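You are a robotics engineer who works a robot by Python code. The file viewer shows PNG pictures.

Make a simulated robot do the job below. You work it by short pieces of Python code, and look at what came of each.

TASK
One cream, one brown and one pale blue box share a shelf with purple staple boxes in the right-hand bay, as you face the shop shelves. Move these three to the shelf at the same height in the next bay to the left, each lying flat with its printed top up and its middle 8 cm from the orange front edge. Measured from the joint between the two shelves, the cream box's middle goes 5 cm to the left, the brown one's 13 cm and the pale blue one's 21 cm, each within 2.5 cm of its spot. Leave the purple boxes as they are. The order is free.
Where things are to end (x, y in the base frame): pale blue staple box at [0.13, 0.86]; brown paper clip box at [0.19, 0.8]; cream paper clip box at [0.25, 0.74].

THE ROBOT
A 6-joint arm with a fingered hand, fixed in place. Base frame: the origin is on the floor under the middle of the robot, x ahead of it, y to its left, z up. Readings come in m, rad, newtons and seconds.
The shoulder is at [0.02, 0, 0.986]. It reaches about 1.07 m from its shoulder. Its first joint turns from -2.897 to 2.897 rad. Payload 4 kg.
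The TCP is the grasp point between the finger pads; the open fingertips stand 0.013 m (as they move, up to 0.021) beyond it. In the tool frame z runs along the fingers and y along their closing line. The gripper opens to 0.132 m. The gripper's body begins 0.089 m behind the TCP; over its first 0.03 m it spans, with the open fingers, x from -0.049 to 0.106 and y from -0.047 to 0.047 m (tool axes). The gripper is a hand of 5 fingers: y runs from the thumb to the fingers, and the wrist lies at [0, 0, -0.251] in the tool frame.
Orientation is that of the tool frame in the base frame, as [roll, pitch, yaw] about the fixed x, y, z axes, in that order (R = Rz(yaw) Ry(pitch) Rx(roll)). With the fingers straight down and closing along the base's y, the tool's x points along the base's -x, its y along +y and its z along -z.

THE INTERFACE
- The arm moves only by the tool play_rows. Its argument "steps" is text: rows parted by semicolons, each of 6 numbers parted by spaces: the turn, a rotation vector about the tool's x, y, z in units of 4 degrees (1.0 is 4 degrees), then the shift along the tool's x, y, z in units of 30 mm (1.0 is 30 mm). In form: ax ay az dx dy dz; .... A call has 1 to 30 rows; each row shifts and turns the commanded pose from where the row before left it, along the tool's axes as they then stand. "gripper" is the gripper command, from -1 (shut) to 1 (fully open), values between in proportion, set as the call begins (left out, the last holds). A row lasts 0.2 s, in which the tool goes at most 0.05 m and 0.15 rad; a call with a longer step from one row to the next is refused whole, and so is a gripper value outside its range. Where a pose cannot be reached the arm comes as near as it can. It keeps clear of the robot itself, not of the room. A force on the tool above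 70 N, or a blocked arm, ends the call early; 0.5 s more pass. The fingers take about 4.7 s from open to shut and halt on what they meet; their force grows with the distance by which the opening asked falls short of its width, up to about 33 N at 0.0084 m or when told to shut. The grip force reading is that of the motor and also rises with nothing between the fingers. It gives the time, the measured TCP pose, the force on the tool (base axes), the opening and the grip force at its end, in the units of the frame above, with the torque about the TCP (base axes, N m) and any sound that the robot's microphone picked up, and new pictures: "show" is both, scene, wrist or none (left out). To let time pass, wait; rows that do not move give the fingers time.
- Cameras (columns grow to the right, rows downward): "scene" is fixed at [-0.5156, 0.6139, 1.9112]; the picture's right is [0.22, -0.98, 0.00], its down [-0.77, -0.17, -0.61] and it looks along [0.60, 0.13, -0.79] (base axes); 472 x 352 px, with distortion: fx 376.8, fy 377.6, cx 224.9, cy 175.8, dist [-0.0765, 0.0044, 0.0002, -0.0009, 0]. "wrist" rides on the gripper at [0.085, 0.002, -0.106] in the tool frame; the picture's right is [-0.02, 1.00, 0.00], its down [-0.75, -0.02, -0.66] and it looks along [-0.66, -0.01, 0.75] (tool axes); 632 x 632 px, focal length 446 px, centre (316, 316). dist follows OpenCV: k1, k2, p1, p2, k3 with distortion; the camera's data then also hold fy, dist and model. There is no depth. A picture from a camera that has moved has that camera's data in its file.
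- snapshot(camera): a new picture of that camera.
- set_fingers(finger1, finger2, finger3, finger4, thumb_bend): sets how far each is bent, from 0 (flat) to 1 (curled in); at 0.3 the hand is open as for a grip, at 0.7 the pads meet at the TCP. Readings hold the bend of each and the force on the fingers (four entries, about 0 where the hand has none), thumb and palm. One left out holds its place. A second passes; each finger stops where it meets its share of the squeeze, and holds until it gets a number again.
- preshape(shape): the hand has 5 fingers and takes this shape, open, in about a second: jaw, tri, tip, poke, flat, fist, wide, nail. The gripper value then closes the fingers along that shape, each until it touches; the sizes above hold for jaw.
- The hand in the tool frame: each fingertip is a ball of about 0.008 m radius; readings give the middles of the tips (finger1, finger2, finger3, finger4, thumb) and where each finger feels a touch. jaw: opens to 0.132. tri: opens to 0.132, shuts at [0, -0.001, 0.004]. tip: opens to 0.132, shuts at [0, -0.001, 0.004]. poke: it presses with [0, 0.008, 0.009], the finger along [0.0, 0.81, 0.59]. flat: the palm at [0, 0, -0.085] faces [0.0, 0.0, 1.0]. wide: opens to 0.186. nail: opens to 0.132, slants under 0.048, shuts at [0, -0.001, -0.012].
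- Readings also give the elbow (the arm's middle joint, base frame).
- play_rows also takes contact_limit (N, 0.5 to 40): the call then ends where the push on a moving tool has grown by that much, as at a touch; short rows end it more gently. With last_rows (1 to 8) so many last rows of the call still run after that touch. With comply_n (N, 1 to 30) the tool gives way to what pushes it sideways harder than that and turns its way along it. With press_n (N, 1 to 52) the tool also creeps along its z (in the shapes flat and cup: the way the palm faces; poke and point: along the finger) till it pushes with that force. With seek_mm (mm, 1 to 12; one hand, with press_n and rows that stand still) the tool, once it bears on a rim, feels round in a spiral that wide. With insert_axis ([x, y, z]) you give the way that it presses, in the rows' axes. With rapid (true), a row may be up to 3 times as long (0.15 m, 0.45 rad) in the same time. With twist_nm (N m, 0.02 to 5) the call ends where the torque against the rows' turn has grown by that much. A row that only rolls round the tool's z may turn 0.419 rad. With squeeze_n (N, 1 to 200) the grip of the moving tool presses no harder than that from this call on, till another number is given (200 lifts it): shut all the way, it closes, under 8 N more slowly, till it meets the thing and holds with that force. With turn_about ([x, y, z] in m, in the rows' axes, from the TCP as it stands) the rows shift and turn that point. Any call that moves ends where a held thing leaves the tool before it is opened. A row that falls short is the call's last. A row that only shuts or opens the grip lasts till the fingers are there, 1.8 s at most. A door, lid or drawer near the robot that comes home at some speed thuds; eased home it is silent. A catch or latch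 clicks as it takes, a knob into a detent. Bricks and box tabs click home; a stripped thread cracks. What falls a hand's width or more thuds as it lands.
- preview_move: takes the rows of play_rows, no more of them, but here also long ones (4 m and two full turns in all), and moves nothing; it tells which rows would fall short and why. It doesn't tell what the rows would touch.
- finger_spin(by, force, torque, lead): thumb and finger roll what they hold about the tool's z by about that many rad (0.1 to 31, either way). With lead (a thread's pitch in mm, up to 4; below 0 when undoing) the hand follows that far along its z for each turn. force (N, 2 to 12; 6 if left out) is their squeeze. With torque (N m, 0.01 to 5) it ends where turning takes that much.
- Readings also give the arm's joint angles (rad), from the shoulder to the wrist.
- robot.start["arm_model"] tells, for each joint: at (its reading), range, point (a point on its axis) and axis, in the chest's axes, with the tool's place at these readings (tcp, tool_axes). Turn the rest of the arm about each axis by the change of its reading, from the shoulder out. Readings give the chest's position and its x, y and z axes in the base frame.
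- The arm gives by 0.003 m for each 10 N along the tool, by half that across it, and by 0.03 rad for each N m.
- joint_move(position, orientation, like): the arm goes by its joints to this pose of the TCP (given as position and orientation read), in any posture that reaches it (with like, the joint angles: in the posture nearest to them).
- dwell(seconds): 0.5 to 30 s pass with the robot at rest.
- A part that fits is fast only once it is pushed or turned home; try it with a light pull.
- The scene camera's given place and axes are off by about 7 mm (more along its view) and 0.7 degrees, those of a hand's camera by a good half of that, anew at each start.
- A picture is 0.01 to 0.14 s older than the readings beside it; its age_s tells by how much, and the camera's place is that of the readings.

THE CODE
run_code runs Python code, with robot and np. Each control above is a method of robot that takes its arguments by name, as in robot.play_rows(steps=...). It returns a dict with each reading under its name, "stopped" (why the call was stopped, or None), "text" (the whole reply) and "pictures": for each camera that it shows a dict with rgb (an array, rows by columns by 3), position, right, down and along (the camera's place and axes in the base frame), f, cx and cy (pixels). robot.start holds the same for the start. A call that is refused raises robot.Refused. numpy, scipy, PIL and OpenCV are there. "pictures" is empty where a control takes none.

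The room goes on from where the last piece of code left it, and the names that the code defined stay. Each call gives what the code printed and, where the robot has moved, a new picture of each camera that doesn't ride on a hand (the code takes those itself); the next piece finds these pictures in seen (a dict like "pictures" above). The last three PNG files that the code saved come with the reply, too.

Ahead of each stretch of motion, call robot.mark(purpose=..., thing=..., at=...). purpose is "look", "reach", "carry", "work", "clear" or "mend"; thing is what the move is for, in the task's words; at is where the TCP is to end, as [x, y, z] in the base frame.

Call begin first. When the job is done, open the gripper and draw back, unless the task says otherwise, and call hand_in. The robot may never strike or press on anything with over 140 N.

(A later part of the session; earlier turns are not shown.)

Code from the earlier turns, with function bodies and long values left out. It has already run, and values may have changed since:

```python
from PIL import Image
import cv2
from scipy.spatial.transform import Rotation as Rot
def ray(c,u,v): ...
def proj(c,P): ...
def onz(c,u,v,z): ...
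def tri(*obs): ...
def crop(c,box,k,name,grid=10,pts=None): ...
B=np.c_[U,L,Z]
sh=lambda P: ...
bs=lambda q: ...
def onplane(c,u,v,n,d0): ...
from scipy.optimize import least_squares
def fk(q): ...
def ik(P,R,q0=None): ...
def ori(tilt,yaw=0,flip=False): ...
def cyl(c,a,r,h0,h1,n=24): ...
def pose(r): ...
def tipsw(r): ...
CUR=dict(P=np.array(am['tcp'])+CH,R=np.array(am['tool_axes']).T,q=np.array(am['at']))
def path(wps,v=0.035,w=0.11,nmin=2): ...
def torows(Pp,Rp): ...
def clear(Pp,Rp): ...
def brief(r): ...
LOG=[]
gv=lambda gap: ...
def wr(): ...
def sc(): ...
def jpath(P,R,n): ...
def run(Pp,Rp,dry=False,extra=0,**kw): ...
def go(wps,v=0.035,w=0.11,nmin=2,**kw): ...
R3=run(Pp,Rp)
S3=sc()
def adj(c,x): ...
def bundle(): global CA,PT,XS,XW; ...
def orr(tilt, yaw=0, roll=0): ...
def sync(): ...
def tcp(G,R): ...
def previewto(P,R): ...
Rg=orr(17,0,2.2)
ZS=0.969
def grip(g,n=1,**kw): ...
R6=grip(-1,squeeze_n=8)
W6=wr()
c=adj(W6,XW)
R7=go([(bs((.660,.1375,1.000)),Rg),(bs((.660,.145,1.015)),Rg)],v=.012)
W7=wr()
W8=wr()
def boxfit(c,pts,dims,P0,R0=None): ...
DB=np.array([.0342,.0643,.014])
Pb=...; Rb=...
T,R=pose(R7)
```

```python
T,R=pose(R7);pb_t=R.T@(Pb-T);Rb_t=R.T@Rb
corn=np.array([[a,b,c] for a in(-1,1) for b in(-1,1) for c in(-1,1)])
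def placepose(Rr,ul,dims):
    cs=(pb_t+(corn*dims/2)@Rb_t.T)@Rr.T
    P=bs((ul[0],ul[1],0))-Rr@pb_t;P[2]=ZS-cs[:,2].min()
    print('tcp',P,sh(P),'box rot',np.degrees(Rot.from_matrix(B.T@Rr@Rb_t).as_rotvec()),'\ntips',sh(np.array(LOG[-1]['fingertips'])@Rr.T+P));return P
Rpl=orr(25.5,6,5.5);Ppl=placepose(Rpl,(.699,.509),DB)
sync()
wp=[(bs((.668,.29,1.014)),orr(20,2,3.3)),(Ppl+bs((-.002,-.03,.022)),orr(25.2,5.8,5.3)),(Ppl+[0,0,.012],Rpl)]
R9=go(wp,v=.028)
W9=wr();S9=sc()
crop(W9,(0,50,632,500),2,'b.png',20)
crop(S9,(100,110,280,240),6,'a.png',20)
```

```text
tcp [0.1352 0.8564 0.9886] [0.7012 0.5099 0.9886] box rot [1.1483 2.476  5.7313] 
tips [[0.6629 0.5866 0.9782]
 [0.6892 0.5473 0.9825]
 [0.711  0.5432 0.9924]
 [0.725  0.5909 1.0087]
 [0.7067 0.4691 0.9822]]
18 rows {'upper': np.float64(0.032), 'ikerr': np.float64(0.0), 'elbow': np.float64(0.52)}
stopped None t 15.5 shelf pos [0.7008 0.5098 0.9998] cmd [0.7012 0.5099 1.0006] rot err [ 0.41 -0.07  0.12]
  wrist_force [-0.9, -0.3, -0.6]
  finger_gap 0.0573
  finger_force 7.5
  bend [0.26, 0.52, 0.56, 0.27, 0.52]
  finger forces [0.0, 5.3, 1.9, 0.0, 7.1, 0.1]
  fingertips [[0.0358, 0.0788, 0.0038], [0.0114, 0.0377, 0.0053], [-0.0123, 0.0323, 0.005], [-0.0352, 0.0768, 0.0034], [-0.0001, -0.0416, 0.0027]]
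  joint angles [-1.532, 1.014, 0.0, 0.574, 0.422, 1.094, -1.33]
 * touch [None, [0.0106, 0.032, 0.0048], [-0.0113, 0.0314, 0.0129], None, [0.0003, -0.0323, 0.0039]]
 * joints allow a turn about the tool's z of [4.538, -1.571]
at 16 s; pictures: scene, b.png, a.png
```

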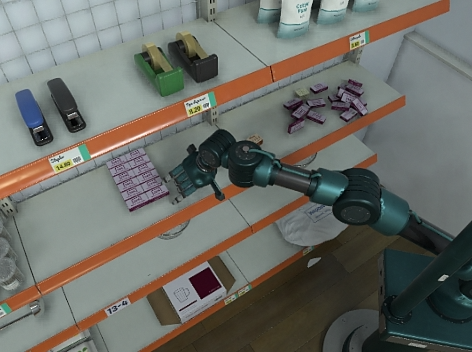

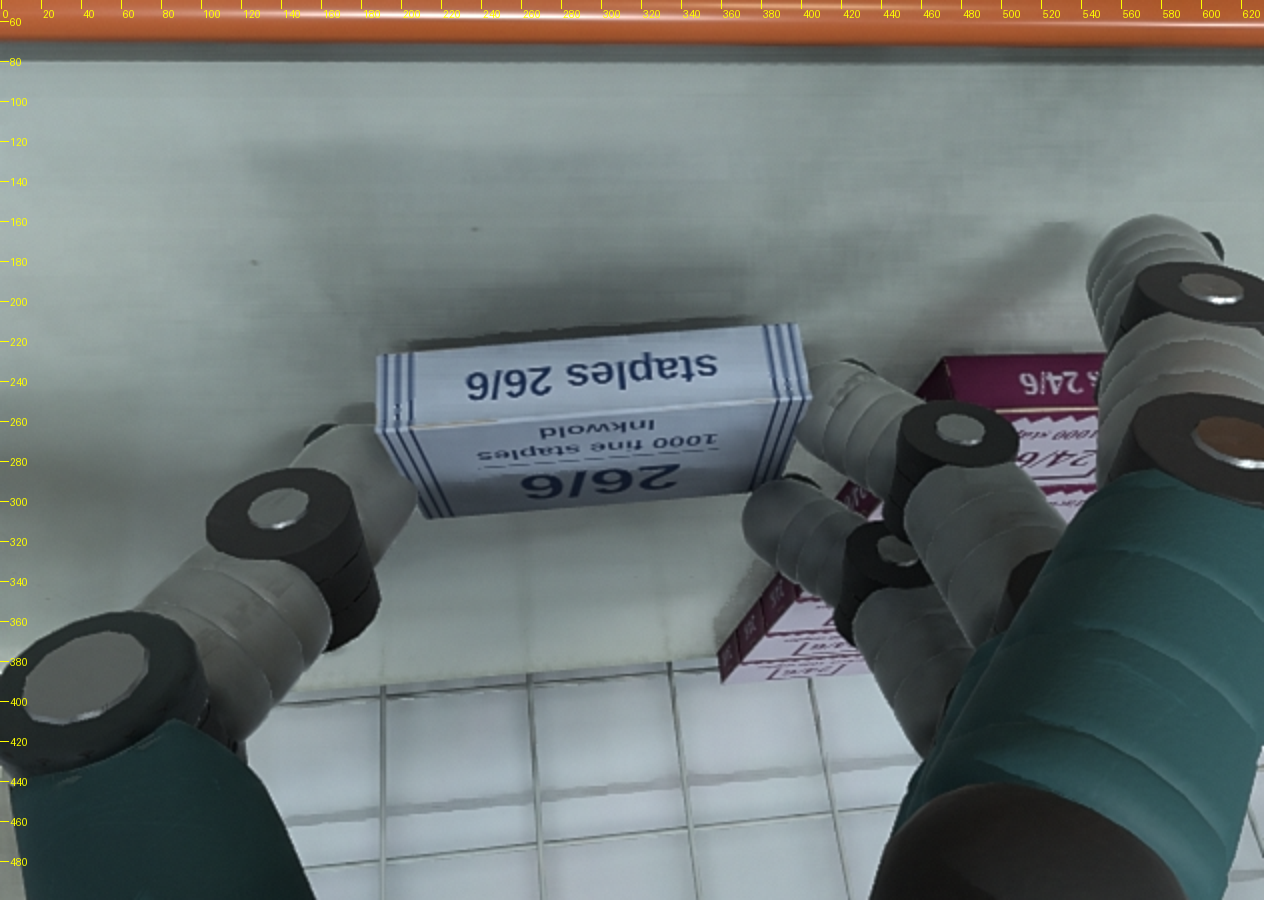

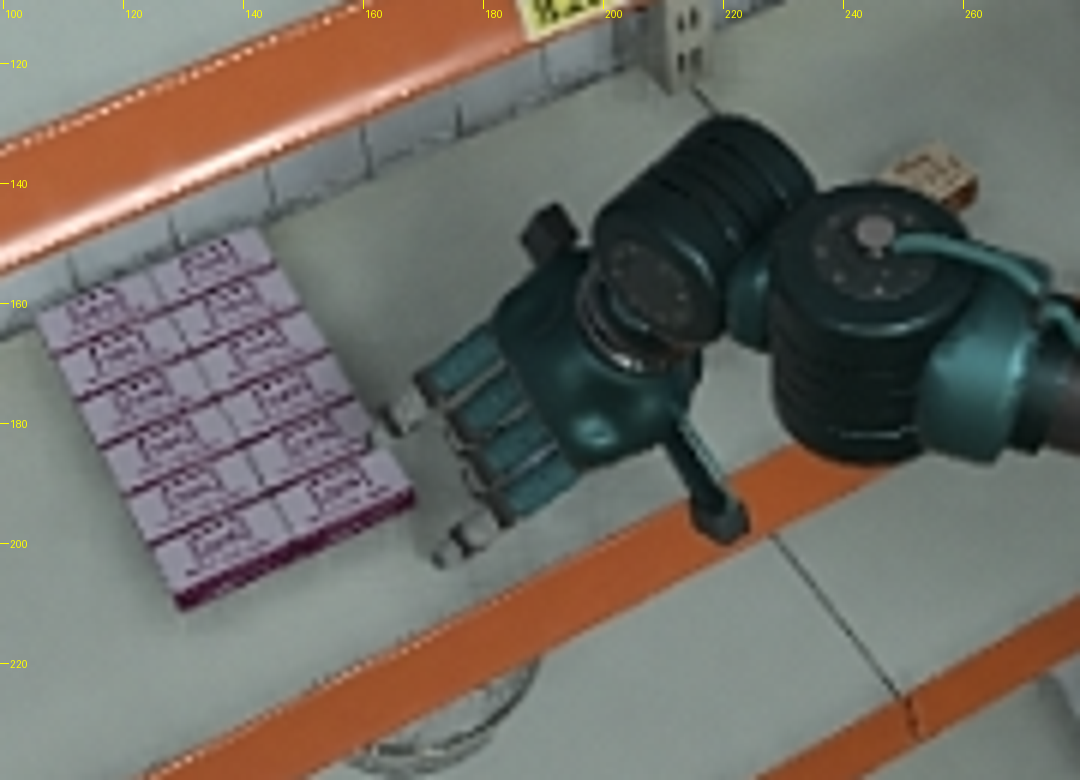

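```python
print('stack corner',sh(onz(adj(W9,XW),471.5,227.5,ZS)))
sync()
R10=go([(Ppl+[0,0,-.002],Rpl)],v=.005,contact_limit=2.5)
print(sh(tipsw(R10)))
```

```text
stack corner [0.7152 0.5824 0.969 ]
4 rows {'upper': np.float64(0.075), 'ikerr': np.float64(0.0), 'elbow': np.float64(0.57)}
stopped stopped in row 4: the force on the tool changed by as much as was asked; the commanded pose now lies on the row's line, as far along as the tool got t 17.1 shelf pos [0.7005 0.509  0.9879] cmd [0.7005 0.509  0.9879] rot err [0. 0. 0.]
  wrist_force [0.4, 0.0, -0.4]
  finger_gap 0.0575
  finger_force 7.8
  bend [0.26, 0.52, 0.56, 0.27, 0.52]
  finger forces [0.0, 5.4, 2.0, 0.0, 8.0, 0.1]
  fingertips [[0.0358, 0.0788, 0.0038], [0.0114, 0.0377, 0.0053], [-0.0123, 0.0323, 0.005], [-0.0352, 0.0768, 0.0034], [-0.0001, -0.0416, 0.0027]]
  joint angles [-1.532, 1.019, 0.0, 0.593, 0.415, 1.079, -1.321]
 * touch [None, [0.0105, 0.0318, 0.0047], [-0.0105, 0.0318, 0.0126], None, [0.0019, -0.0337, 0.0048]]
 * joints allow a turn about the tool's z of [4.538, -1.571]
 * stopped in row 4 the force on the tool changed by as much as was asked; the commanded pose now lies on the row's line, as far along as the tool got
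[[0.6614 0.5855 0.9763]
 [0.6884 0.5464 0.9817]
 [0.7102 0.5424 0.9917]
 [0.7254 0.5876 1.007 ]
 [0.7062 0.4682 0.9817]]
at 17 s; pictures: scene
```

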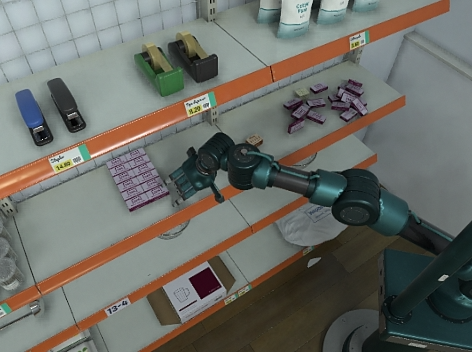

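```python
robot.mark(purpose='clear',thing='pale blue staple box',at=[float(x) for x in bs((.69,.50,1.025))])
R11=grip(gv(.08))
W11=wr()
crop(W11,(100,150,540,420),3,'b.png',20)
for nm,pxs in dict(brown=[(245,139.5),(255.5,133.3),(262.3,138.7),(252,145)],cream=[(294.5,92),(303.5,87.6),(309,91.7),(300,96)]).items():
    q=np.array([sh(onz(CA['S'],*p,.990)) for p in pxs]);print(nm,q.mean(0),'\n',q,np.linalg.norm(q-np.roll(q,1,0),axis=1))
print([sh(onz(CA['W3'],*p,.990)) for p in((400.8,274.8),(400.3,302.3),(433,273.3))],[sh(onz(CA['W3'],*p,ZS)) for p in((398.3,250),(424,248.3))])
print([sh(onz(adj(W7,XW),*p,ZS)) for p in((431.3,298),(527.5,286.5))])
```

```text
stopped None t 18.9 shelf pos [0.7005 0.509  0.988 ] cmd [0.7005 0.509  0.9879] rot err [-0.12  0.04 -0.14]
  wrist_force [-0.2, -0.2, 1.0]
  finger_gap 0.0825
  finger_force 0.0
  bend [0.01, 0.46, 0.46, 0.02, 0.44]
  finger forces [0.1, 0.0, 0.0, 0.1, 0.9, 0.0]
  fingertips [[0.0351, 0.1017, -0.0117], [0.0117, 0.048, 0.0045], [-0.0119, 0.0475, 0.005], [-0.0352, 0.1021, -0.0117], [0.0004, -0.057, 0.002]]
  joint angles [-1.532, 1.019, 0.0, 0.592, 0.417, 1.079, -1.321]
 * mean force [-0.09, 0.16, 0.57]
 * touch [None, None, None, None, [0.0063, -0.0644, 0.0107]]
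 * joints allow a turn about the tool's z of [4.538, -1.571]
brown [0.7449 0.2377 0.99  ] 
 [[0.7592 0.2639 0.99  ]
 [0.7639 0.2167 0.99  ]
 [0.7308 0.2119 0.99  ]
 [0.7258 0.2584 0.99  ]] [0.0338 0.0475 0.0335 0.0467]
cream [ 0.8496 -0.0631  0.99  ] 
 [[ 0.8634 -0.0384  0.99  ]
 [ 0.8655 -0.0853  0.99  ]
 [ 0.8354 -0.0874  0.99  ]
 [ 0.8342 -0.0414  0.99  ]] [0.0294 0.0469 0.0302 0.0461]
[array([0.7304, 0.2096, 0.99  ]), array([0.7666, 0.2144, 0.99  ]), array([0.729, 0.231, 0.99 ])] [array([0.7305, 0.2098, 0.969 ]), array([0.7289, 0.2274, 0.969 ])]
[array([0.7324, 0.2103, 0.969 ]), array([0.7262, 0.2585, 0.969 ])]
at 19 s; pictures: scene, b.png
```

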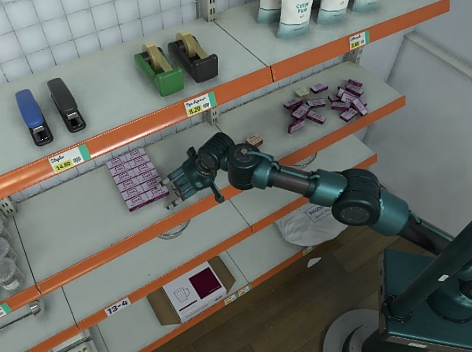

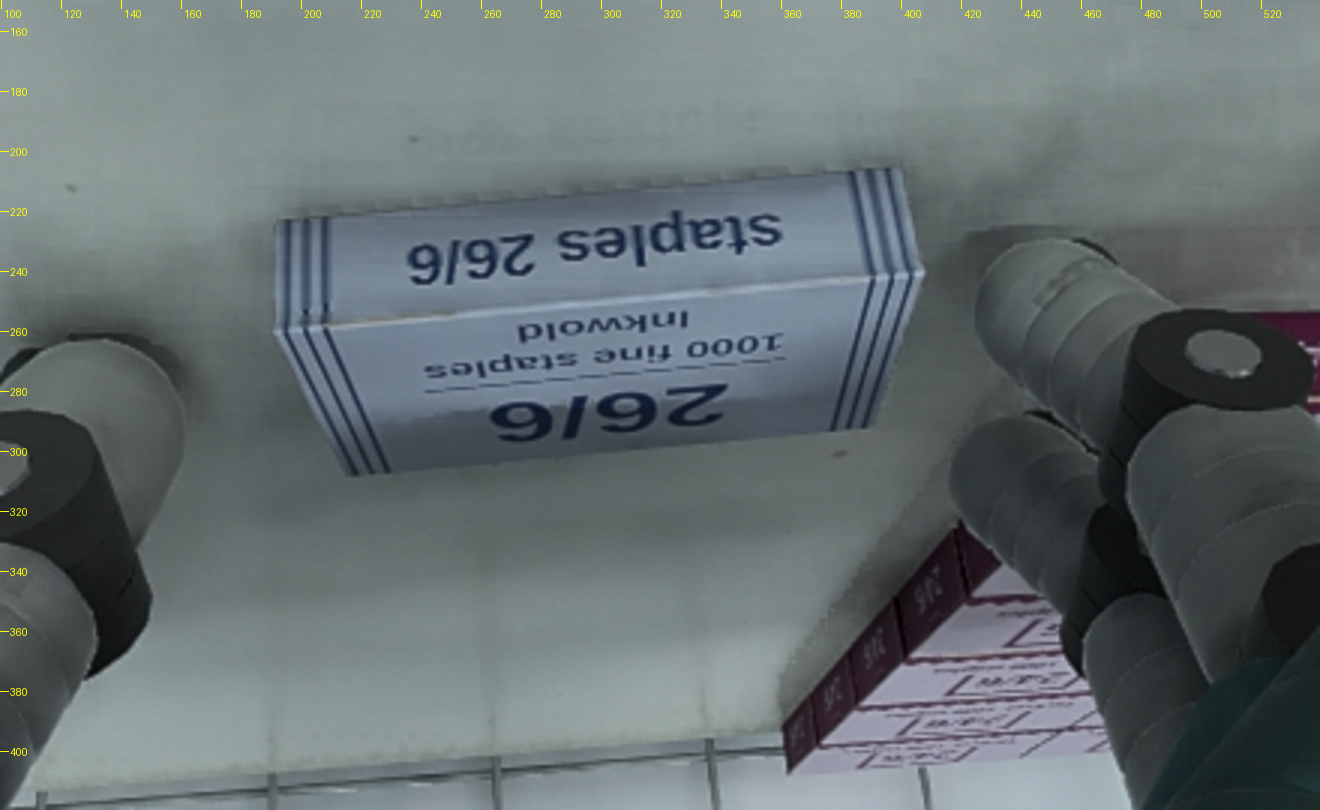

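```python
boxfit(adj(W11,XW),[((-1,-1,1),(190.7,259.3)),((-1,1,1),(407.7,239.8)),((1,-1,1),(215,308.3)),((1,1,1),(390.7,292)),((-1,-1,-1),(191.3,223)),((-1,1,-1),(400,205.3))],DB,[.7,.51,.976])
for t,y,ro in((18,5,1.5),(20,5,1.5),(20,3,2),(22,3,2)):
    Rr=orr(t,y,ro);print(t,y,ro,ik(bs((.70,.431,1.005)),Rr,CUR['q']))
Rg=orr(20,7,1.8)
sync()
wp=[(bs((.693,.505,1.018)),orr(25.5,6,5.3)),(bs((.69,.44,1.03)),orr(24,6,4.3)),(bs((.715,.30,1.028)),orr(21,7,2.4)),(tcp((.738,.2355,ZS+.044),Rg),Rg)]
go(wp,v=.032,dry=True)
```

```text
centre [0.6998 0.5092 0.9761] rot(u,l,z) [-0.1496 -0.144   5.1988] res 2.001032966043681
18 5 1.5 (array([-1.4536,  0.9653,  0.    ,  0.6275,  0.47  ,  1.2364, -1.4541]), np.float64(2.5623341664596954e-13))
20 5 1.5 (array([-1.4552,  0.9231,  0.    ,  0.7246,  0.4248,  1.1522, -1.4017]), np.float64(7.965944229934711e-14))
20 3 2 (array([-1.458 ,  0.9265,  0.    ,  0.7179,  0.4399,  1.155 , -1.3777]), np.float64(3.3242365676463944e-11))
22 3 2 (array([-1.4629,  0.8956,  0.    ,  0.7913,  0.4236,  1.0824, -1.3508]), np.float64(3.4279692132757404e-10))
13 rows {'upper': np.float64(0.013), 'ikerr': np.float64(0.0), 'elbow': np.float64(0.56)}
{'stopped': None, 'text': 'every row is in reach\nfingertips at the last pose, as now bent (base frame): [[0.25, 0.722, 1.021], [0.31, 0.71, 1.011], [0.324, 0.728, 1.019], [0.292, 0.773, 1.044], [0.399, 0.653, 1.014]]', 'every row is in reach': '', 'fingertips at the last pose, as now bent (base frame)': [[0.25, 0.722, 1.021], [0.31, 0.71, 1.011], [0.324, 0.728, 1.019], [0.292, 0.773, 1.044], [0.399, 0.653, 1.014]], 'pictures': {}}
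at 19 s; pictures: scene
```

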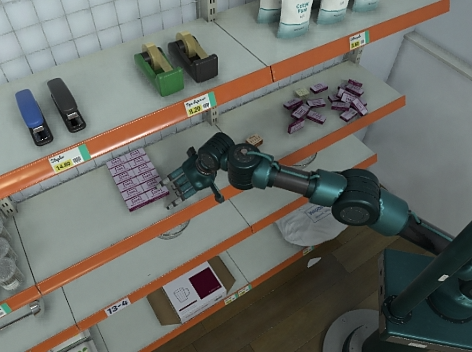

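```python
for rd,px in((R3,[(372,79.5),(371.5,76.5)]),(R9,[(244.5,150.5),(245,148)])):
    _,_,pt,ax=fk(rd['joint angles'])
    hs=np.arange(0,.1,.001);pp=proj(CA['S'],pt[4]-np.outer(hs,ax[4]))
    for p in px:
        d=np.linalg.norm(pp-p,axis=1);print(hs[d.argmin()],d.min())
_,_,pt,ax=fk(R3['joint angles'])
crop(S3,(300,50,440,150),9,'a.png',pts=proj(CA['S'],np.r_[cyl(pt[4],ax[4],.042,-.045,.045),cyl(pt[5],ax[5],.033,-.05,.05)]))
_,_,pt,ax=fk(R9['joint angles'])
crop(S9,(180,110,320,210),9,'b.png',pts=proj(CA['S'],np.r_[cyl(pt[4],ax[4],.042,-.045,.045),cyl(pt[5],ax[5],.033,-.05,.05)]))
```

```text
0.047 0.24160098995823975
0.055 0.2173234349853724
0.049 0.3861609466590897
0.057 0.05227843932964429
at 19 s; pictures: a.png, b.png
```

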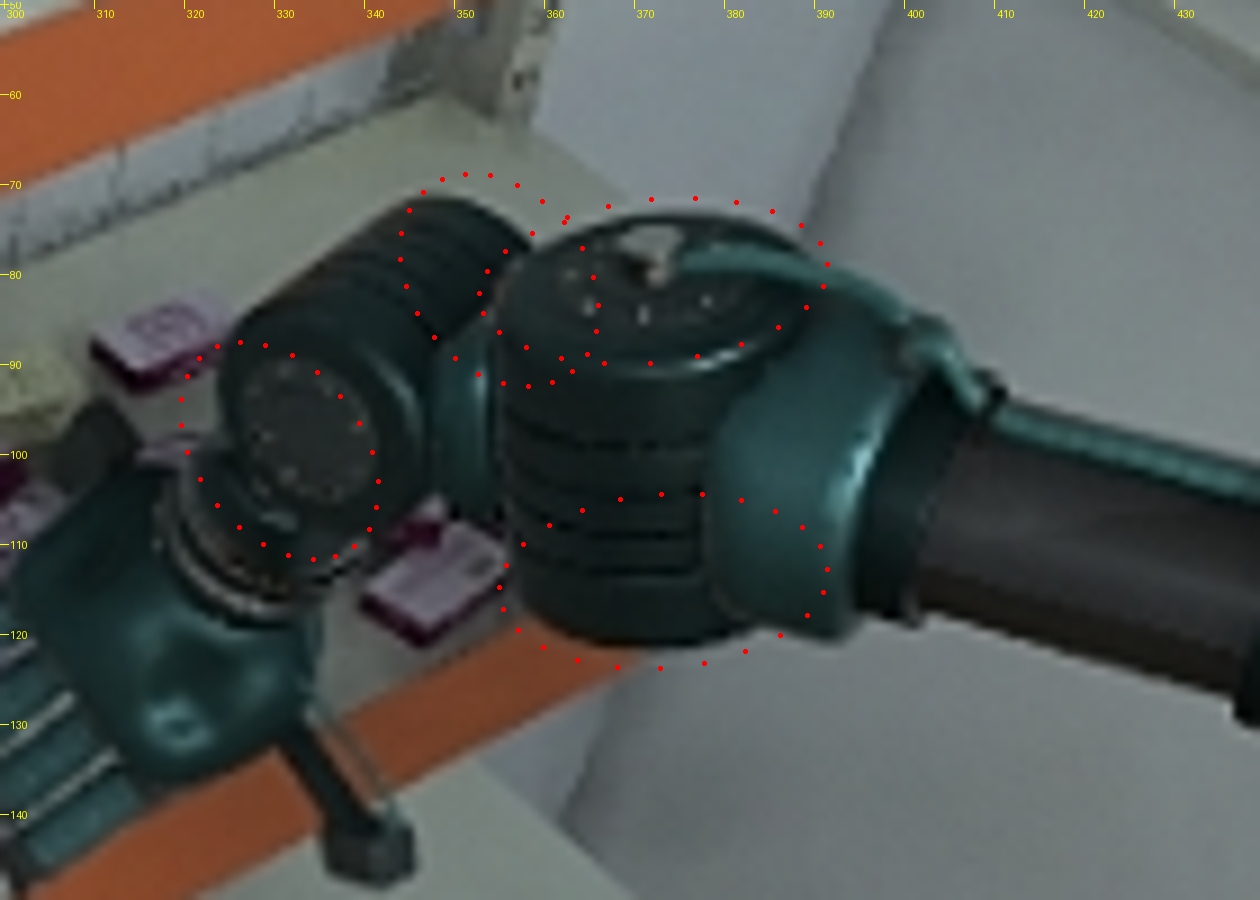

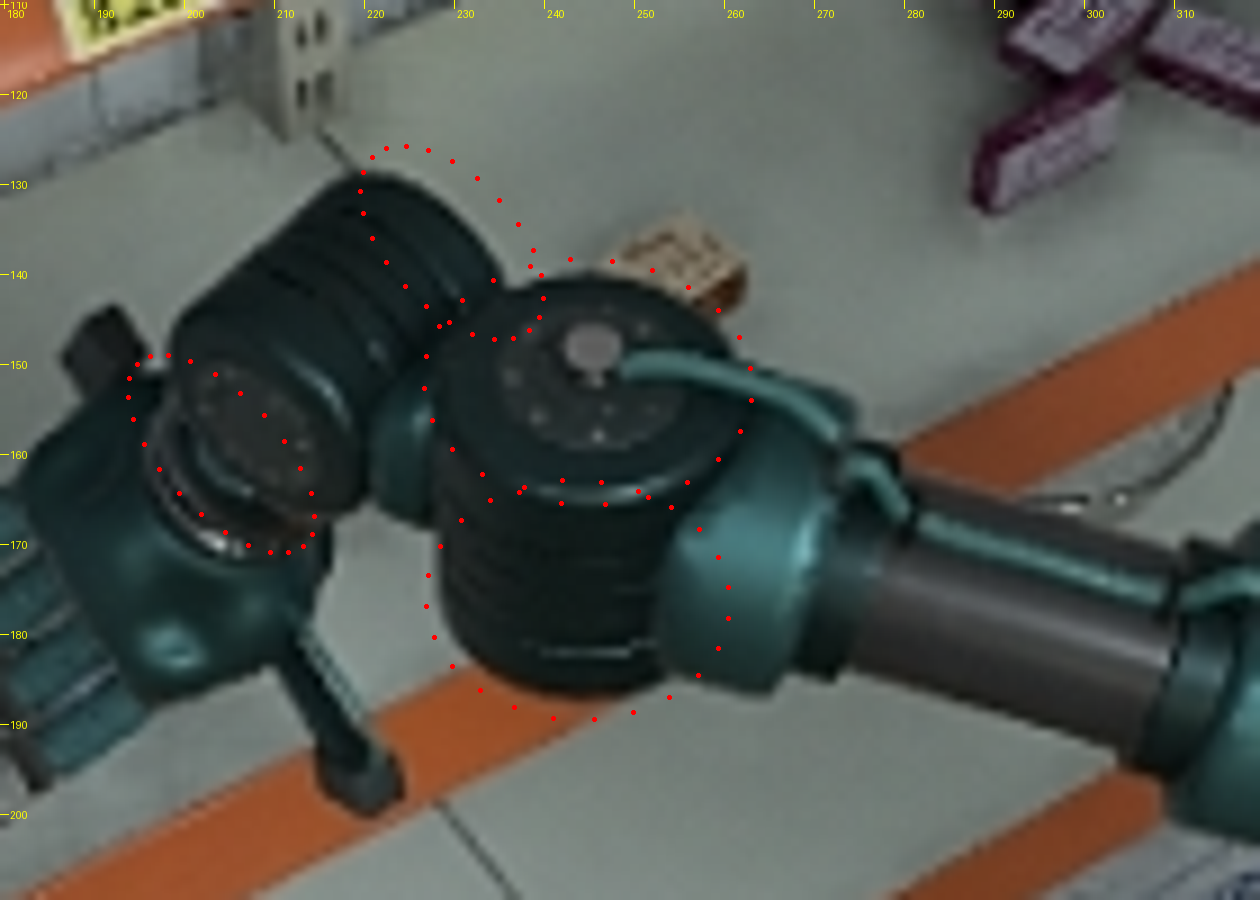

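```python
def armpts(q):
    P,R,pt,ax=fk(q);f=pt[3]-pt[4]
    return sh(np.r_[cyl(pt[4],ax[4],.041,-.047,.047),cyl(pt[4],ax[4],.041,-.02,.02),cyl(pt[4],ax[4],.008,-.058,0,6),cyl(pt[5],ax[5],.034,-.043,.043),cyl(pt[4],f,.042,.02,.045),cyl(pt[4],f,.033,.07,.10),cyl(pt[4],f,.033,.13,.16)])
def clear(Pp,Rp):
    q=CUR['q'];out=[]
    for P,R in zip(Pp,Rp):
        q,e=ik(P,R,q);c=armpts(q)
        du=np.maximum(.613-c[:,0],0);dz=np.maximum(1.335-c[:,2],0)
        out.append((np.hypot(du,dz).min(),e,q[3]))
    out=np.array(out);return dict(upper=float(out[:,0].min().round(3)),ikerr=float(out[:,1].max().round(4)),elbow=float(out[:,2].min().round(2)))
robot.mark(purpose='reach',thing='brown paper clip box',at=[float(x) for x in tcp((.746,.2364,ZS+.0135),Rg)])
R12=go(wp,v=.032)
W12=wr()
crop(W12,(0,100,632,450),2,'a.png',20)
crop(W12,(180,170,440,340),5,'b.png',10)
```

```text
13 rows {'upper': 0.017, 'ikerr': 0.0, 'elbow': 0.56}
stopped None t 21.9 shelf pos [0.7365 0.2367 1.0182] cmd [0.7366 0.2357 1.0168] rot err [ 0.02  0.2  -0.14]
  wrist_force [-0.2, -0.5, -0.6]
  finger_gap 0.0806
  finger_force 0.1
  bend [0.01, 0.46, 0.46, 0.02, 0.45]
  finger forces [0.1, 0.1, 0.0, 0.1, 0.1, 0.1]
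  fingertips [[0.0351, 0.1017, -0.0117], [0.0117, 0.048, 0.0045], [-0.0119, 0.0475, 0.005], [-0.0352, 0.1021, -0.0117], [-0.0004, -0.0499, 0.0035]]
  joint angles [-1.145, 0.698, 0.0, 1.134, 0.086, 0.958, -1.405]
 * joints allow a turn about the tool's z of [4.363, -1.571]
at 22 s; pictures: scene, a.png, b.png
```

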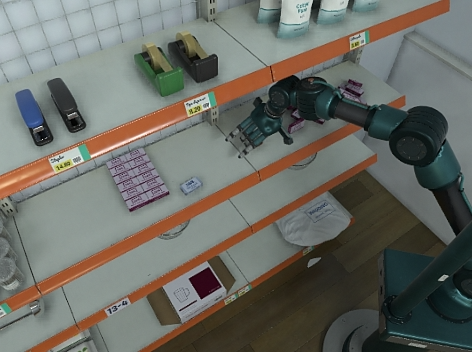

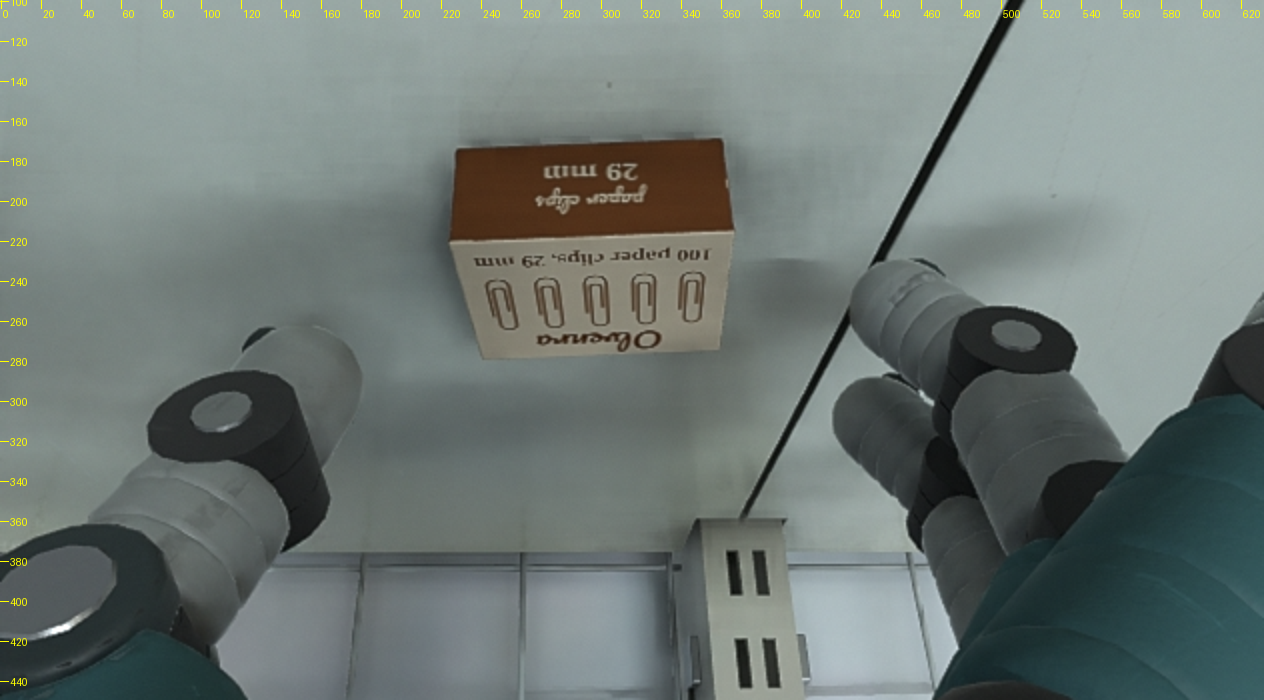

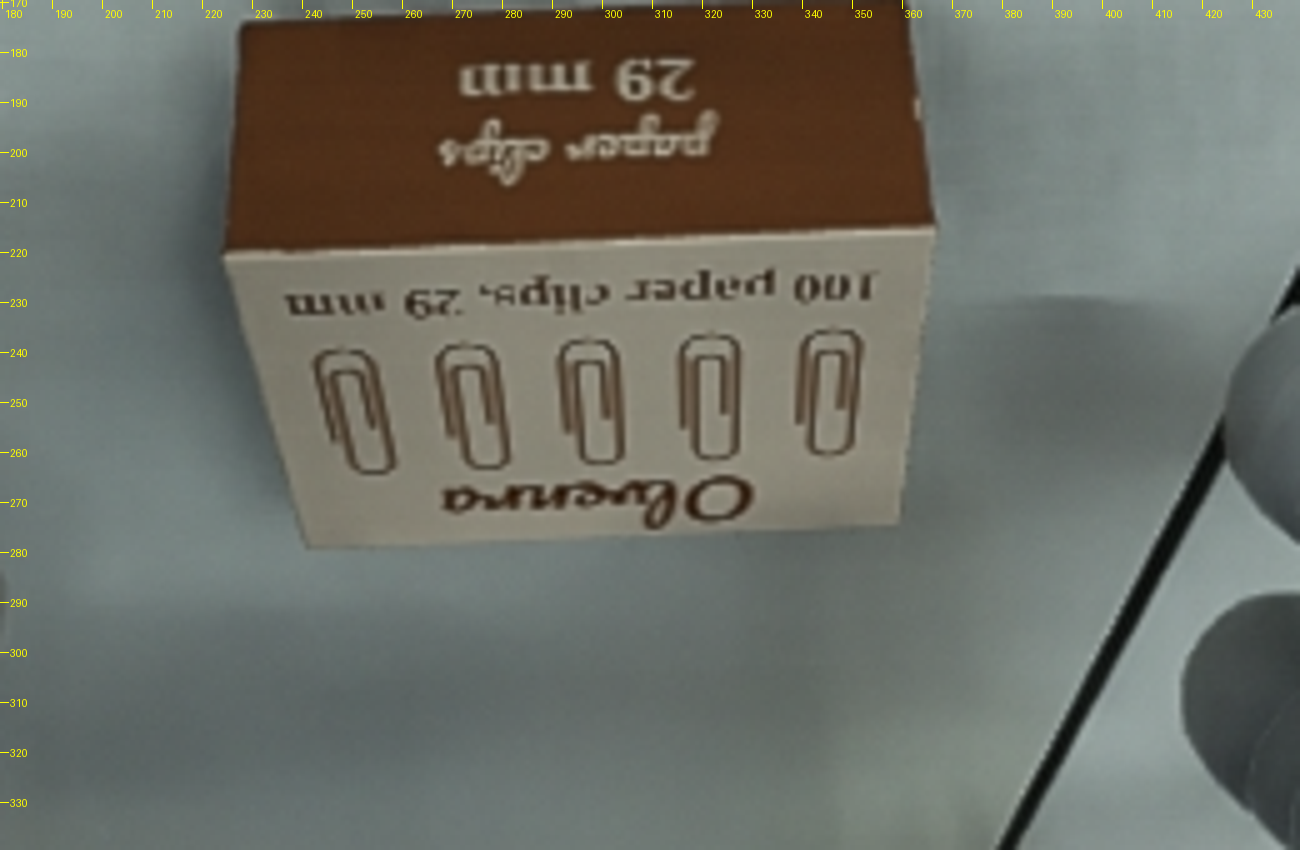

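```python
def flatfit(obsl,x0):
    def f(x):
        R=Rot.from_euler('z',x[2]).as_matrix();d=x[3:6]
        return np.concatenate([proj(c,bs(np.r_[x[:2],ZS+d[2]/2]+R@(np.array(k)*d/2)))[0]-p for c,k,p in obsl])
    o=least_squares(f,x0,x_scale=[.001,.001,.02,.001,.001,.001]);print('centre',o.x[:2],'yaw',np.degrees(o.x[2]).round(1),'dims',o.x[3:],'res',np.abs(o.fun).max().round(1));return o.x
c=adj(W12,XW)
xb=flatfit([(c,k,p) for k,p in[((-1,-1,1),(224,220)),((-1,1,1),(366.8,214.7)),((1,-1,1),(241,279.3)),((1,1,1),(359.5,274)),((-1,-1,-1),(227.5,174.5)),((-1,1,-1),(361,168.5))]],[.746,.236,.12,.036,.048,.021])
print('joint',[sh(onz(c,*p,ZS)) for p in((507,100),(371,358))])
assert abs(xb[0]-.746)<.004 and abs(xb[1]-.2364)<.004
Rg=orr(18,np.degrees(xb[2]),1.0)
sync()
R13=go([(tcp((xb[0]-.0005,xb[1]+.0005,ZS+.0135),Rg),Rg)],v=.010,contact_limit=3,gripper=gv(.066))
print(sh(tipsw(R13)))
crop(wr(),(100,150,540,420),3,'b.png',20)
```

```text
centre [0.7471 0.2377] yaw 6.8 dims [0.036  0.0487 0.0218] res 0.4
joint [array([0.6956, 0.3005, 0.969 ]), array([0.8973, 0.3003, 0.969 ])]
5 rows {'upper': 0.017, 'ikerr': 0.0, 'elbow': 1.09}
stopped stopped in row 5: the force on the tool changed by as much as was asked; the commanded pose now lies on the row's line, as far along as the tool got t 24.1 shelf pos [0.7461 0.2386 0.9861] cmd [0.7461 0.2386 0.9861] rot err [0. 0. 0.]
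  wrist_force [-0.6, 0.3, 0.5]
  finger_gap 0.0662
  finger_force 0.0
  bend [0.01, 0.5, 0.5, 0.0, 0.5]
  finger forces [0.1, 0.5, 0.0, 0.0, 0.0, 0.0]
  fingertips [[0.0351, 0.1017, -0.0117], [0.0125, 0.0409, 0.0048], [-0.0126, 0.0412, 0.005], [-0.0347, 0.1027, -0.0132], [-0.0002, -0.0436, 0.0029]]
  joint angles [-1.148, 0.757, 0.0, 1.1, 0.101, 0.969, -1.421]
 * touch [None, [0.0153, 0.0417, 0.0139], None, None, None]
 * joints allow a turn about the tool's z of [4.363, -1.571]
 * stopped in row 5 the force on the tool changed by as much as was asked; the commanded pose now lies on the row's line, as far along as the tool got
[[0.6969 0.335  0.988 ]
 [0.7307 0.2781 0.9784]
 [0.7544 0.2812 0.986 ]
 [0.7621 0.3437 1.0113]
 [0.7525 0.1956 0.9826]]
at 24 s; pictures: scene, b.png
```

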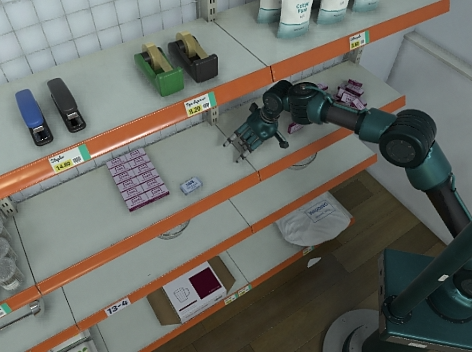

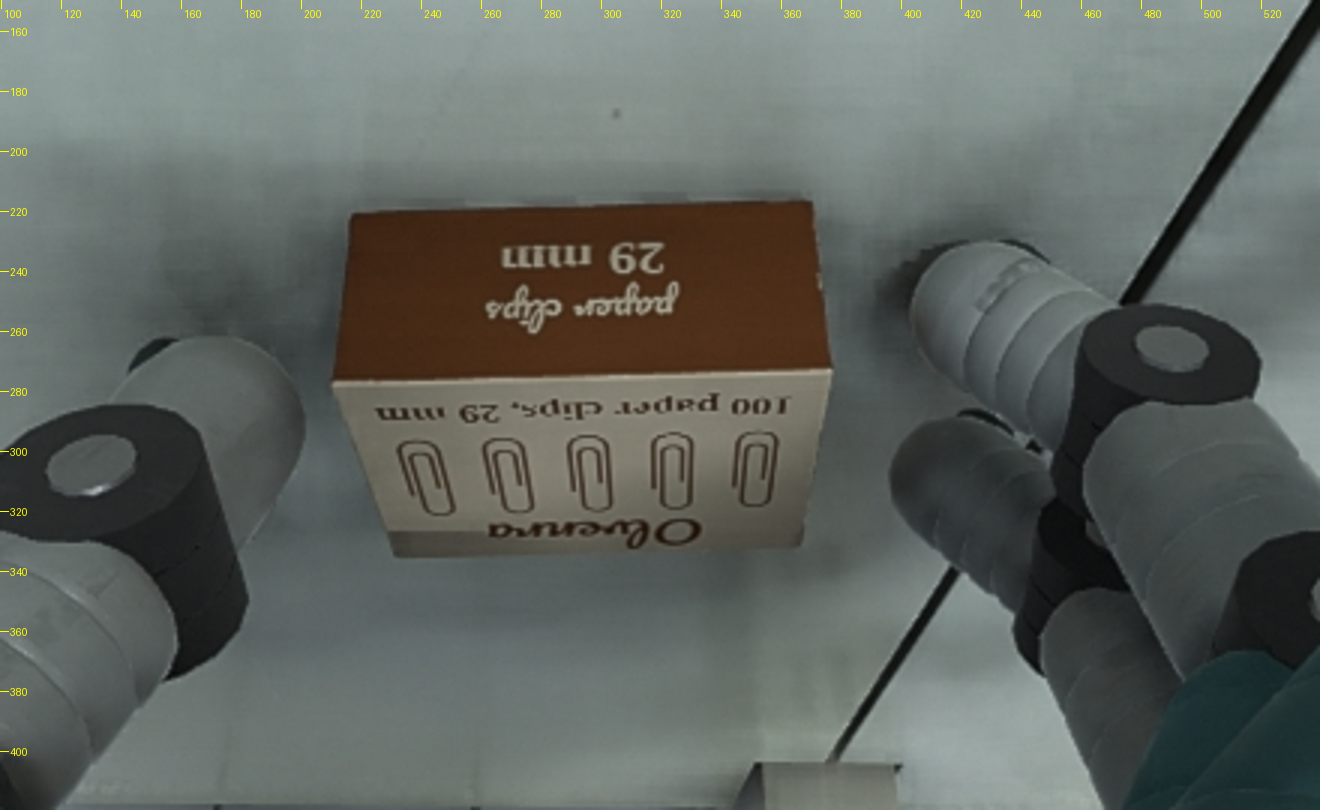

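```python
R14=grip(gv(.034),squeeze_n=8)
print(sh(tipsw(R14)))
W14=wr();crop(W14,(100,150,540,420),3,'b.png',20)
```

```text
stopped None t 25.4 shelf pos [0.7459 0.2388 0.9862] cmd [0.7461 0.2386 0.9861] rot err [-0.04  0.04 -0.06]
  wrist_force [0.5, -0.5, 0.7]
  finger_gap 0.0449
  finger_force 7.7
  bend [0.1, 0.57, 0.57, 0.11, 0.56]
  finger forces [0.1, 4.3, 4.2, 0.0, 7.8, 0.1]
  fingertips [[0.0352, 0.0943, -0.005], [0.012, 0.03, 0.0055], [-0.012, 0.0294, 0.0049], [-0.0347, 0.093, -0.004], [-0.0002, -0.0327, 0.0028]]
  joint angles [-1.148, 0.757, 0.0, 1.1, 0.103, 0.969, -1.421]
 * mean force [-0.05, 0.1, 0.7]
 * touch [None, [0.0115, 0.0252, 0.0055], [-0.0128, 0.0238, 0.0056], None, [-0.0003, -0.0247, 0.0028]]
 * joints allow a turn about the tool's z of [4.363, -1.571]
[[0.6997 0.3282 0.9816]
 [0.7326 0.2675 0.9778]
 [0.7552 0.2696 0.9858]
 [0.7661 0.3347 1.0025]
 [0.751  0.2065 0.983 ]]
at 25 s; pictures: scene, b.png
```

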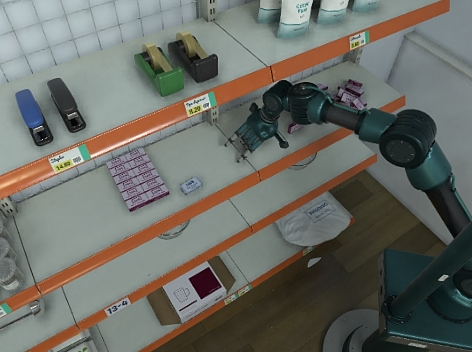

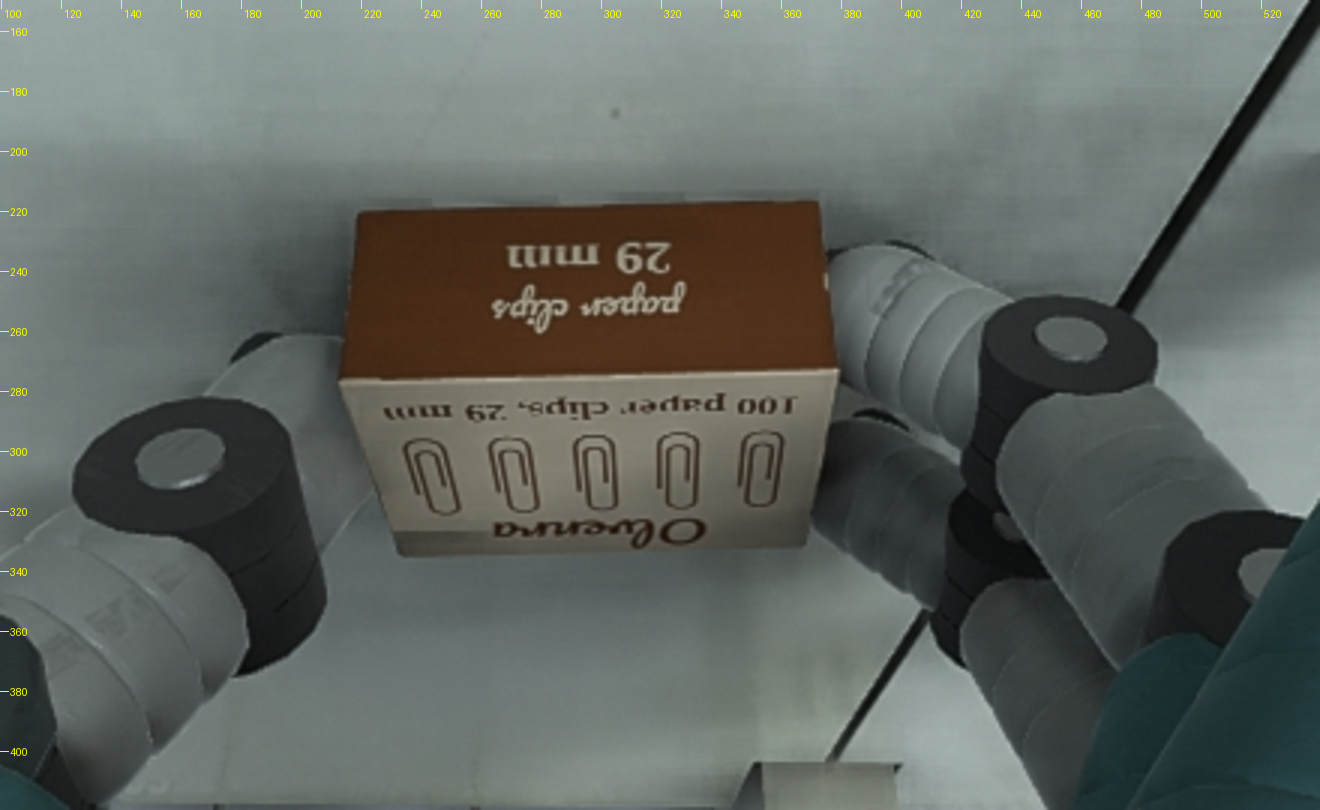

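```python
DBR=xb[3:].copy()
T,R=pose(R14);Pb=bs((xb[0],xb[1]+.0007,ZS+DBR[2]/2));Rb=B@Rot.from_euler('z',xb[2]).as_matrix()
pb_t=R.T@(Pb-T);Rb_t=R.T@Rb
Rpl=orr(18,5,1.0);Ppl=placepose(Rpl,(.700,.428),DBR)
robot.mark(purpose='carry',thing='brown paper clip box',at=[float(x) for x in Ppl])
sync()
wp=[(T+bs((-.003,.003,.018)),Rg),(bs((.715,.32,1.015)),orr(18,6,1)),(Ppl+bs((0,-.012,.02)),Rpl),(Ppl+[0,0,.009],Rpl)]
R15=go(wp,v=.026)
W15=wr();crop(W15,(0,100,632,450),2,'a.png',20)
```

```text
tcp [0.1912 0.7971 0.9863] [0.6988 0.4285 0.9863] box rot [-0.0197  0.165   4.8129] 
tips [[0.6557 0.5194 0.9818]
 [0.6865 0.4577 0.9778]
 [0.7092 0.4589 0.9858]
 [0.7224 0.5236 1.0024]
 [0.7027 0.396  0.9831]]
11 rows {'upper': 0.017, 'ikerr': 0.0, 'elbow': 0.69}
stopped None t 28.1 shelf pos [0.6976 0.4294 0.9973] cmd [0.6988 0.4285 0.9953] rot err [ 0.06 -0.18 -0.23]
  wrist_force [-0.1, 0.3, -0.5]
  finger_gap 0.0449
  finger_force 8.1
  bend [0.25, 0.57, 0.57, 0.27, 0.56]
  finger forces [0.0, 3.5, 4.1, 0.0, 7.6, 0.0]
  fingertips [[0.0349, 0.0793, 0.0037], [0.012, 0.03, 0.0055], [-0.012, 0.0294, 0.0049], [-0.0342, 0.0772, 0.0046], [-0.0002, -0.0327, 0.0028]]
  joint angles [-1.452, 0.948, 0.0, 0.689, 0.443, 1.197, -1.422]
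 * touch [None, [0.0119, 0.0239, 0.0053], [-0.0112, 0.0236, 0.0045], None, [0.0001, -0.025, 0.0028]]
 * joints allow a turn about the tool's z of [4.363, -1.571]
at 28 s; pictures: scene, a.png
```

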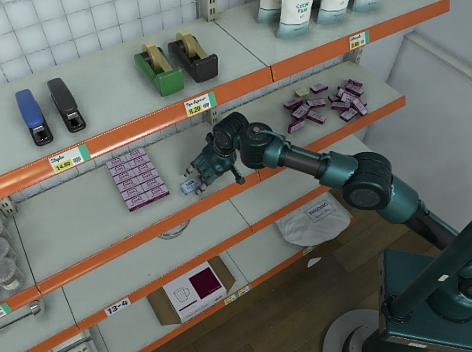

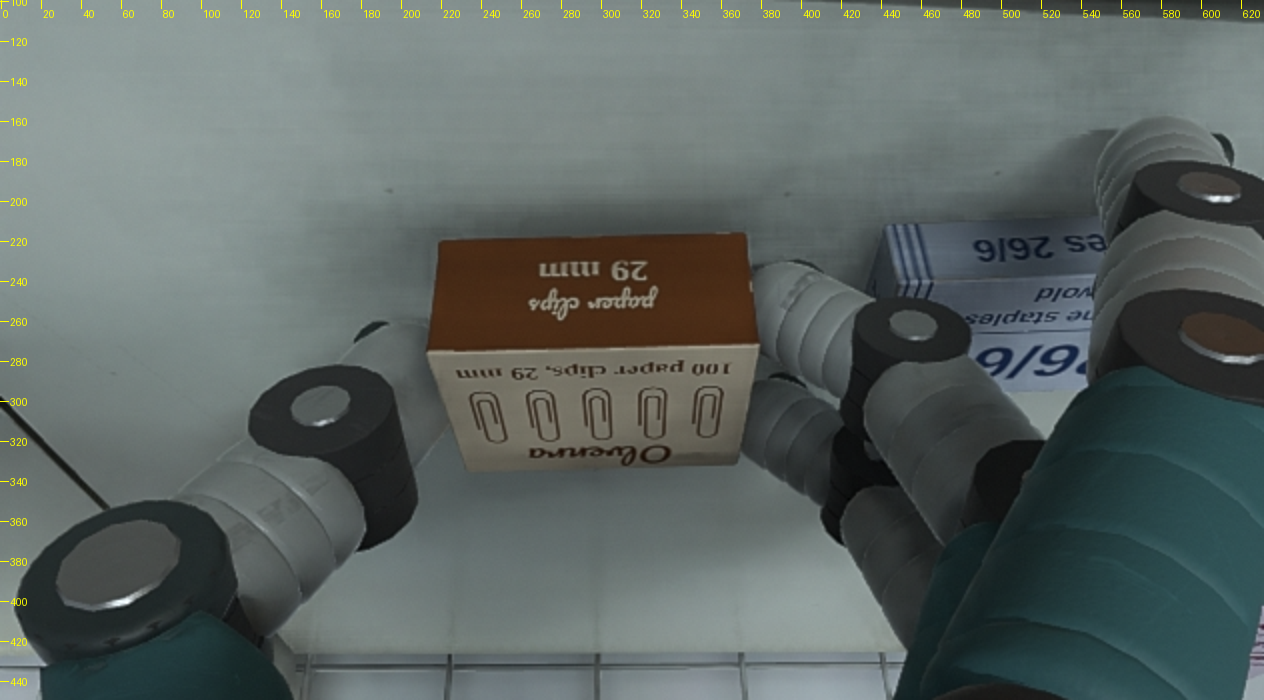

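```python
Rpl=orr(17,5,3.2);Ppl=placepose(Rpl,(.700,.428),DBR)
sync()
R16=go([(Ppl+[0,0,-.001],Rpl)],v=.005,contact_limit=2.5)
print(sh(tipsw(R16)))
```

```text
tcp [0.1914 0.797  0.9875] [0.699  0.4282 0.9875] box rot [2.1334 1.2632 4.8521] 
tips [[0.6598 0.5051 0.9782]
 [0.6865 0.4577 0.9804]
 [0.7093 0.4587 0.988 ]
 [0.7262 0.5077 0.9974]
 [0.7028 0.3959 0.9831]]
3 rows {'upper': 0.058, 'ikerr': 0.0, 'elbow': 0.68}
stopped stopped in row 3: the force on the tool changed by as much as was asked; the commanded pose now lies on the row's line, as far along as the tool got t 29.6 shelf pos [0.6985 0.4277 0.9884] cmd [0.6985 0.4277 0.9884] rot err [0. 0. 0.]
  wrist_force [-0.3, 0.0, 0.2]
  finger_gap 0.0449
  finger_force 8.0
  bend [0.25, 0.57, 0.57, 0.27, 0.56]
  finger forces [0.0, 3.9, 4.2, 0.1, 7.9, 0.0]
  fingertips [[0.0349, 0.0793, 0.0037], [0.012, 0.03, 0.0055], [-0.0119, 0.0297, 0.005], [-0.0342, 0.0772, 0.0046], [-0.0002, -0.0327, 0.0028]]
  joint angles [-1.417, 0.922, 0.0, 0.761, 0.269, 1.162, -1.285]
 * touch [None, [0.012, 0.0239, 0.0046], [-0.011, 0.0241, 0.0047], None, [0.0003, -0.0253, 0.003]]
 * joints allow a turn about the tool's z of [4.189, -1.745]
 * stopped in row 3 the force on the tool changed by as much as was asked; the commanded pose now lies on the row's line, as far along as the tool got
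[[0.6589 0.5042 0.9791]
 [0.6858 0.457  0.9813]
 [0.7085 0.4584 0.9887]
 [0.7253 0.5073 0.9982]
 [0.7025 0.3954 0.984 ]]
at 30 s; pictures: scene
```

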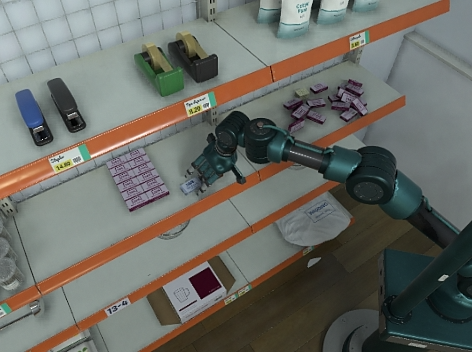

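```python
robot.mark(purpose='clear',thing='brown paper clip box',at=[float(x) for x in bs((.69,.425,1.03))])
R17=grip(gv(.057))
W17=wr();crop(W17,(100,150,540,420),3,'b.png',20)
acc=np.mean([sc()['rgb'].astype(float) for i in range(12)],0)
SA=dict(CA['S']);SA['rgb']=acc.astype(np.uint8)
def top(c,z,ur,lr,name,k=5000,pts=None):
    from PIL import ImageDraw
    us=np.arange(ur[1],ur[0],-1/k);ls=np.arange(lr[1],lr[0],-1/k);Lg,Ug=np.meshgrid(ls,us)
    p=proj(c,bs(np.c_[Ug.ravel(),Lg.ravel(),np.full(Ug.size,z)])).astype(np.float32)
    im=Image.fromarray(cv2.remap(c['rgb'],p[:,0].reshape(Ug.shape),p[:,1].reshape(Ug.shape),cv2.INTER_CUBIC));d=ImageDraw.Draw(im)
    for u in np.arange(np.ceil(ur[0]*50)/50,ur[1],.02):Y=(ur[1]-u)*k;d.line([0,Y,10,Y],fill='yellow');d.text((12,Y-5),'%.2f'%u,fill='yellow')
    for l in np.arange(np.ceil(lr[0]*50)/50,lr[1],.02):X=(lr[1]-l)*k;d.line([X,0,X,10],fill='yellow');d.text((X-10,12),'%.2f'%l,fill='yellow')
    im.save(name)
top(SA,.983,(.68,.93),(-.2,.12),'a.png',4000)
crop(SA,(275,75,335,125),20,'c.png',5)
```

```text
stopped None t 31.1 shelf pos [0.6985 0.4277 0.9881] cmd [0.6985 0.4277 0.9884] rot err [-0.12  0.03 -0.13]
  wrist_force [-0.3, -0.4, -0.3]
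  finger_gap 0.0561
  finger_force 0.1
  bend [0.03, 0.53, 0.53, 0.02, 0.53]
  finger forces [0.1, 0.0, 0.0, 0.1, 0.0, 0.1]
  fingertips [[0.0355, 0.1008, -0.011], [0.0129, 0.036, 0.0056], [-0.0122, 0.0367, 0.0057], [-0.0351, 0.1008, -0.0102], [0.0001, -0.0376, 0.0032]]
  joint angles [-1.417, 0.922, 0.0, 0.763, 0.267, 1.162, -1.283]
 * mean force [-0.22, 0.02, 0.52]
 * joints allow a turn about the tool's z of [4.189, -1.745]
at 31 s; pictures: scene, b.png, a.png, c.png
```

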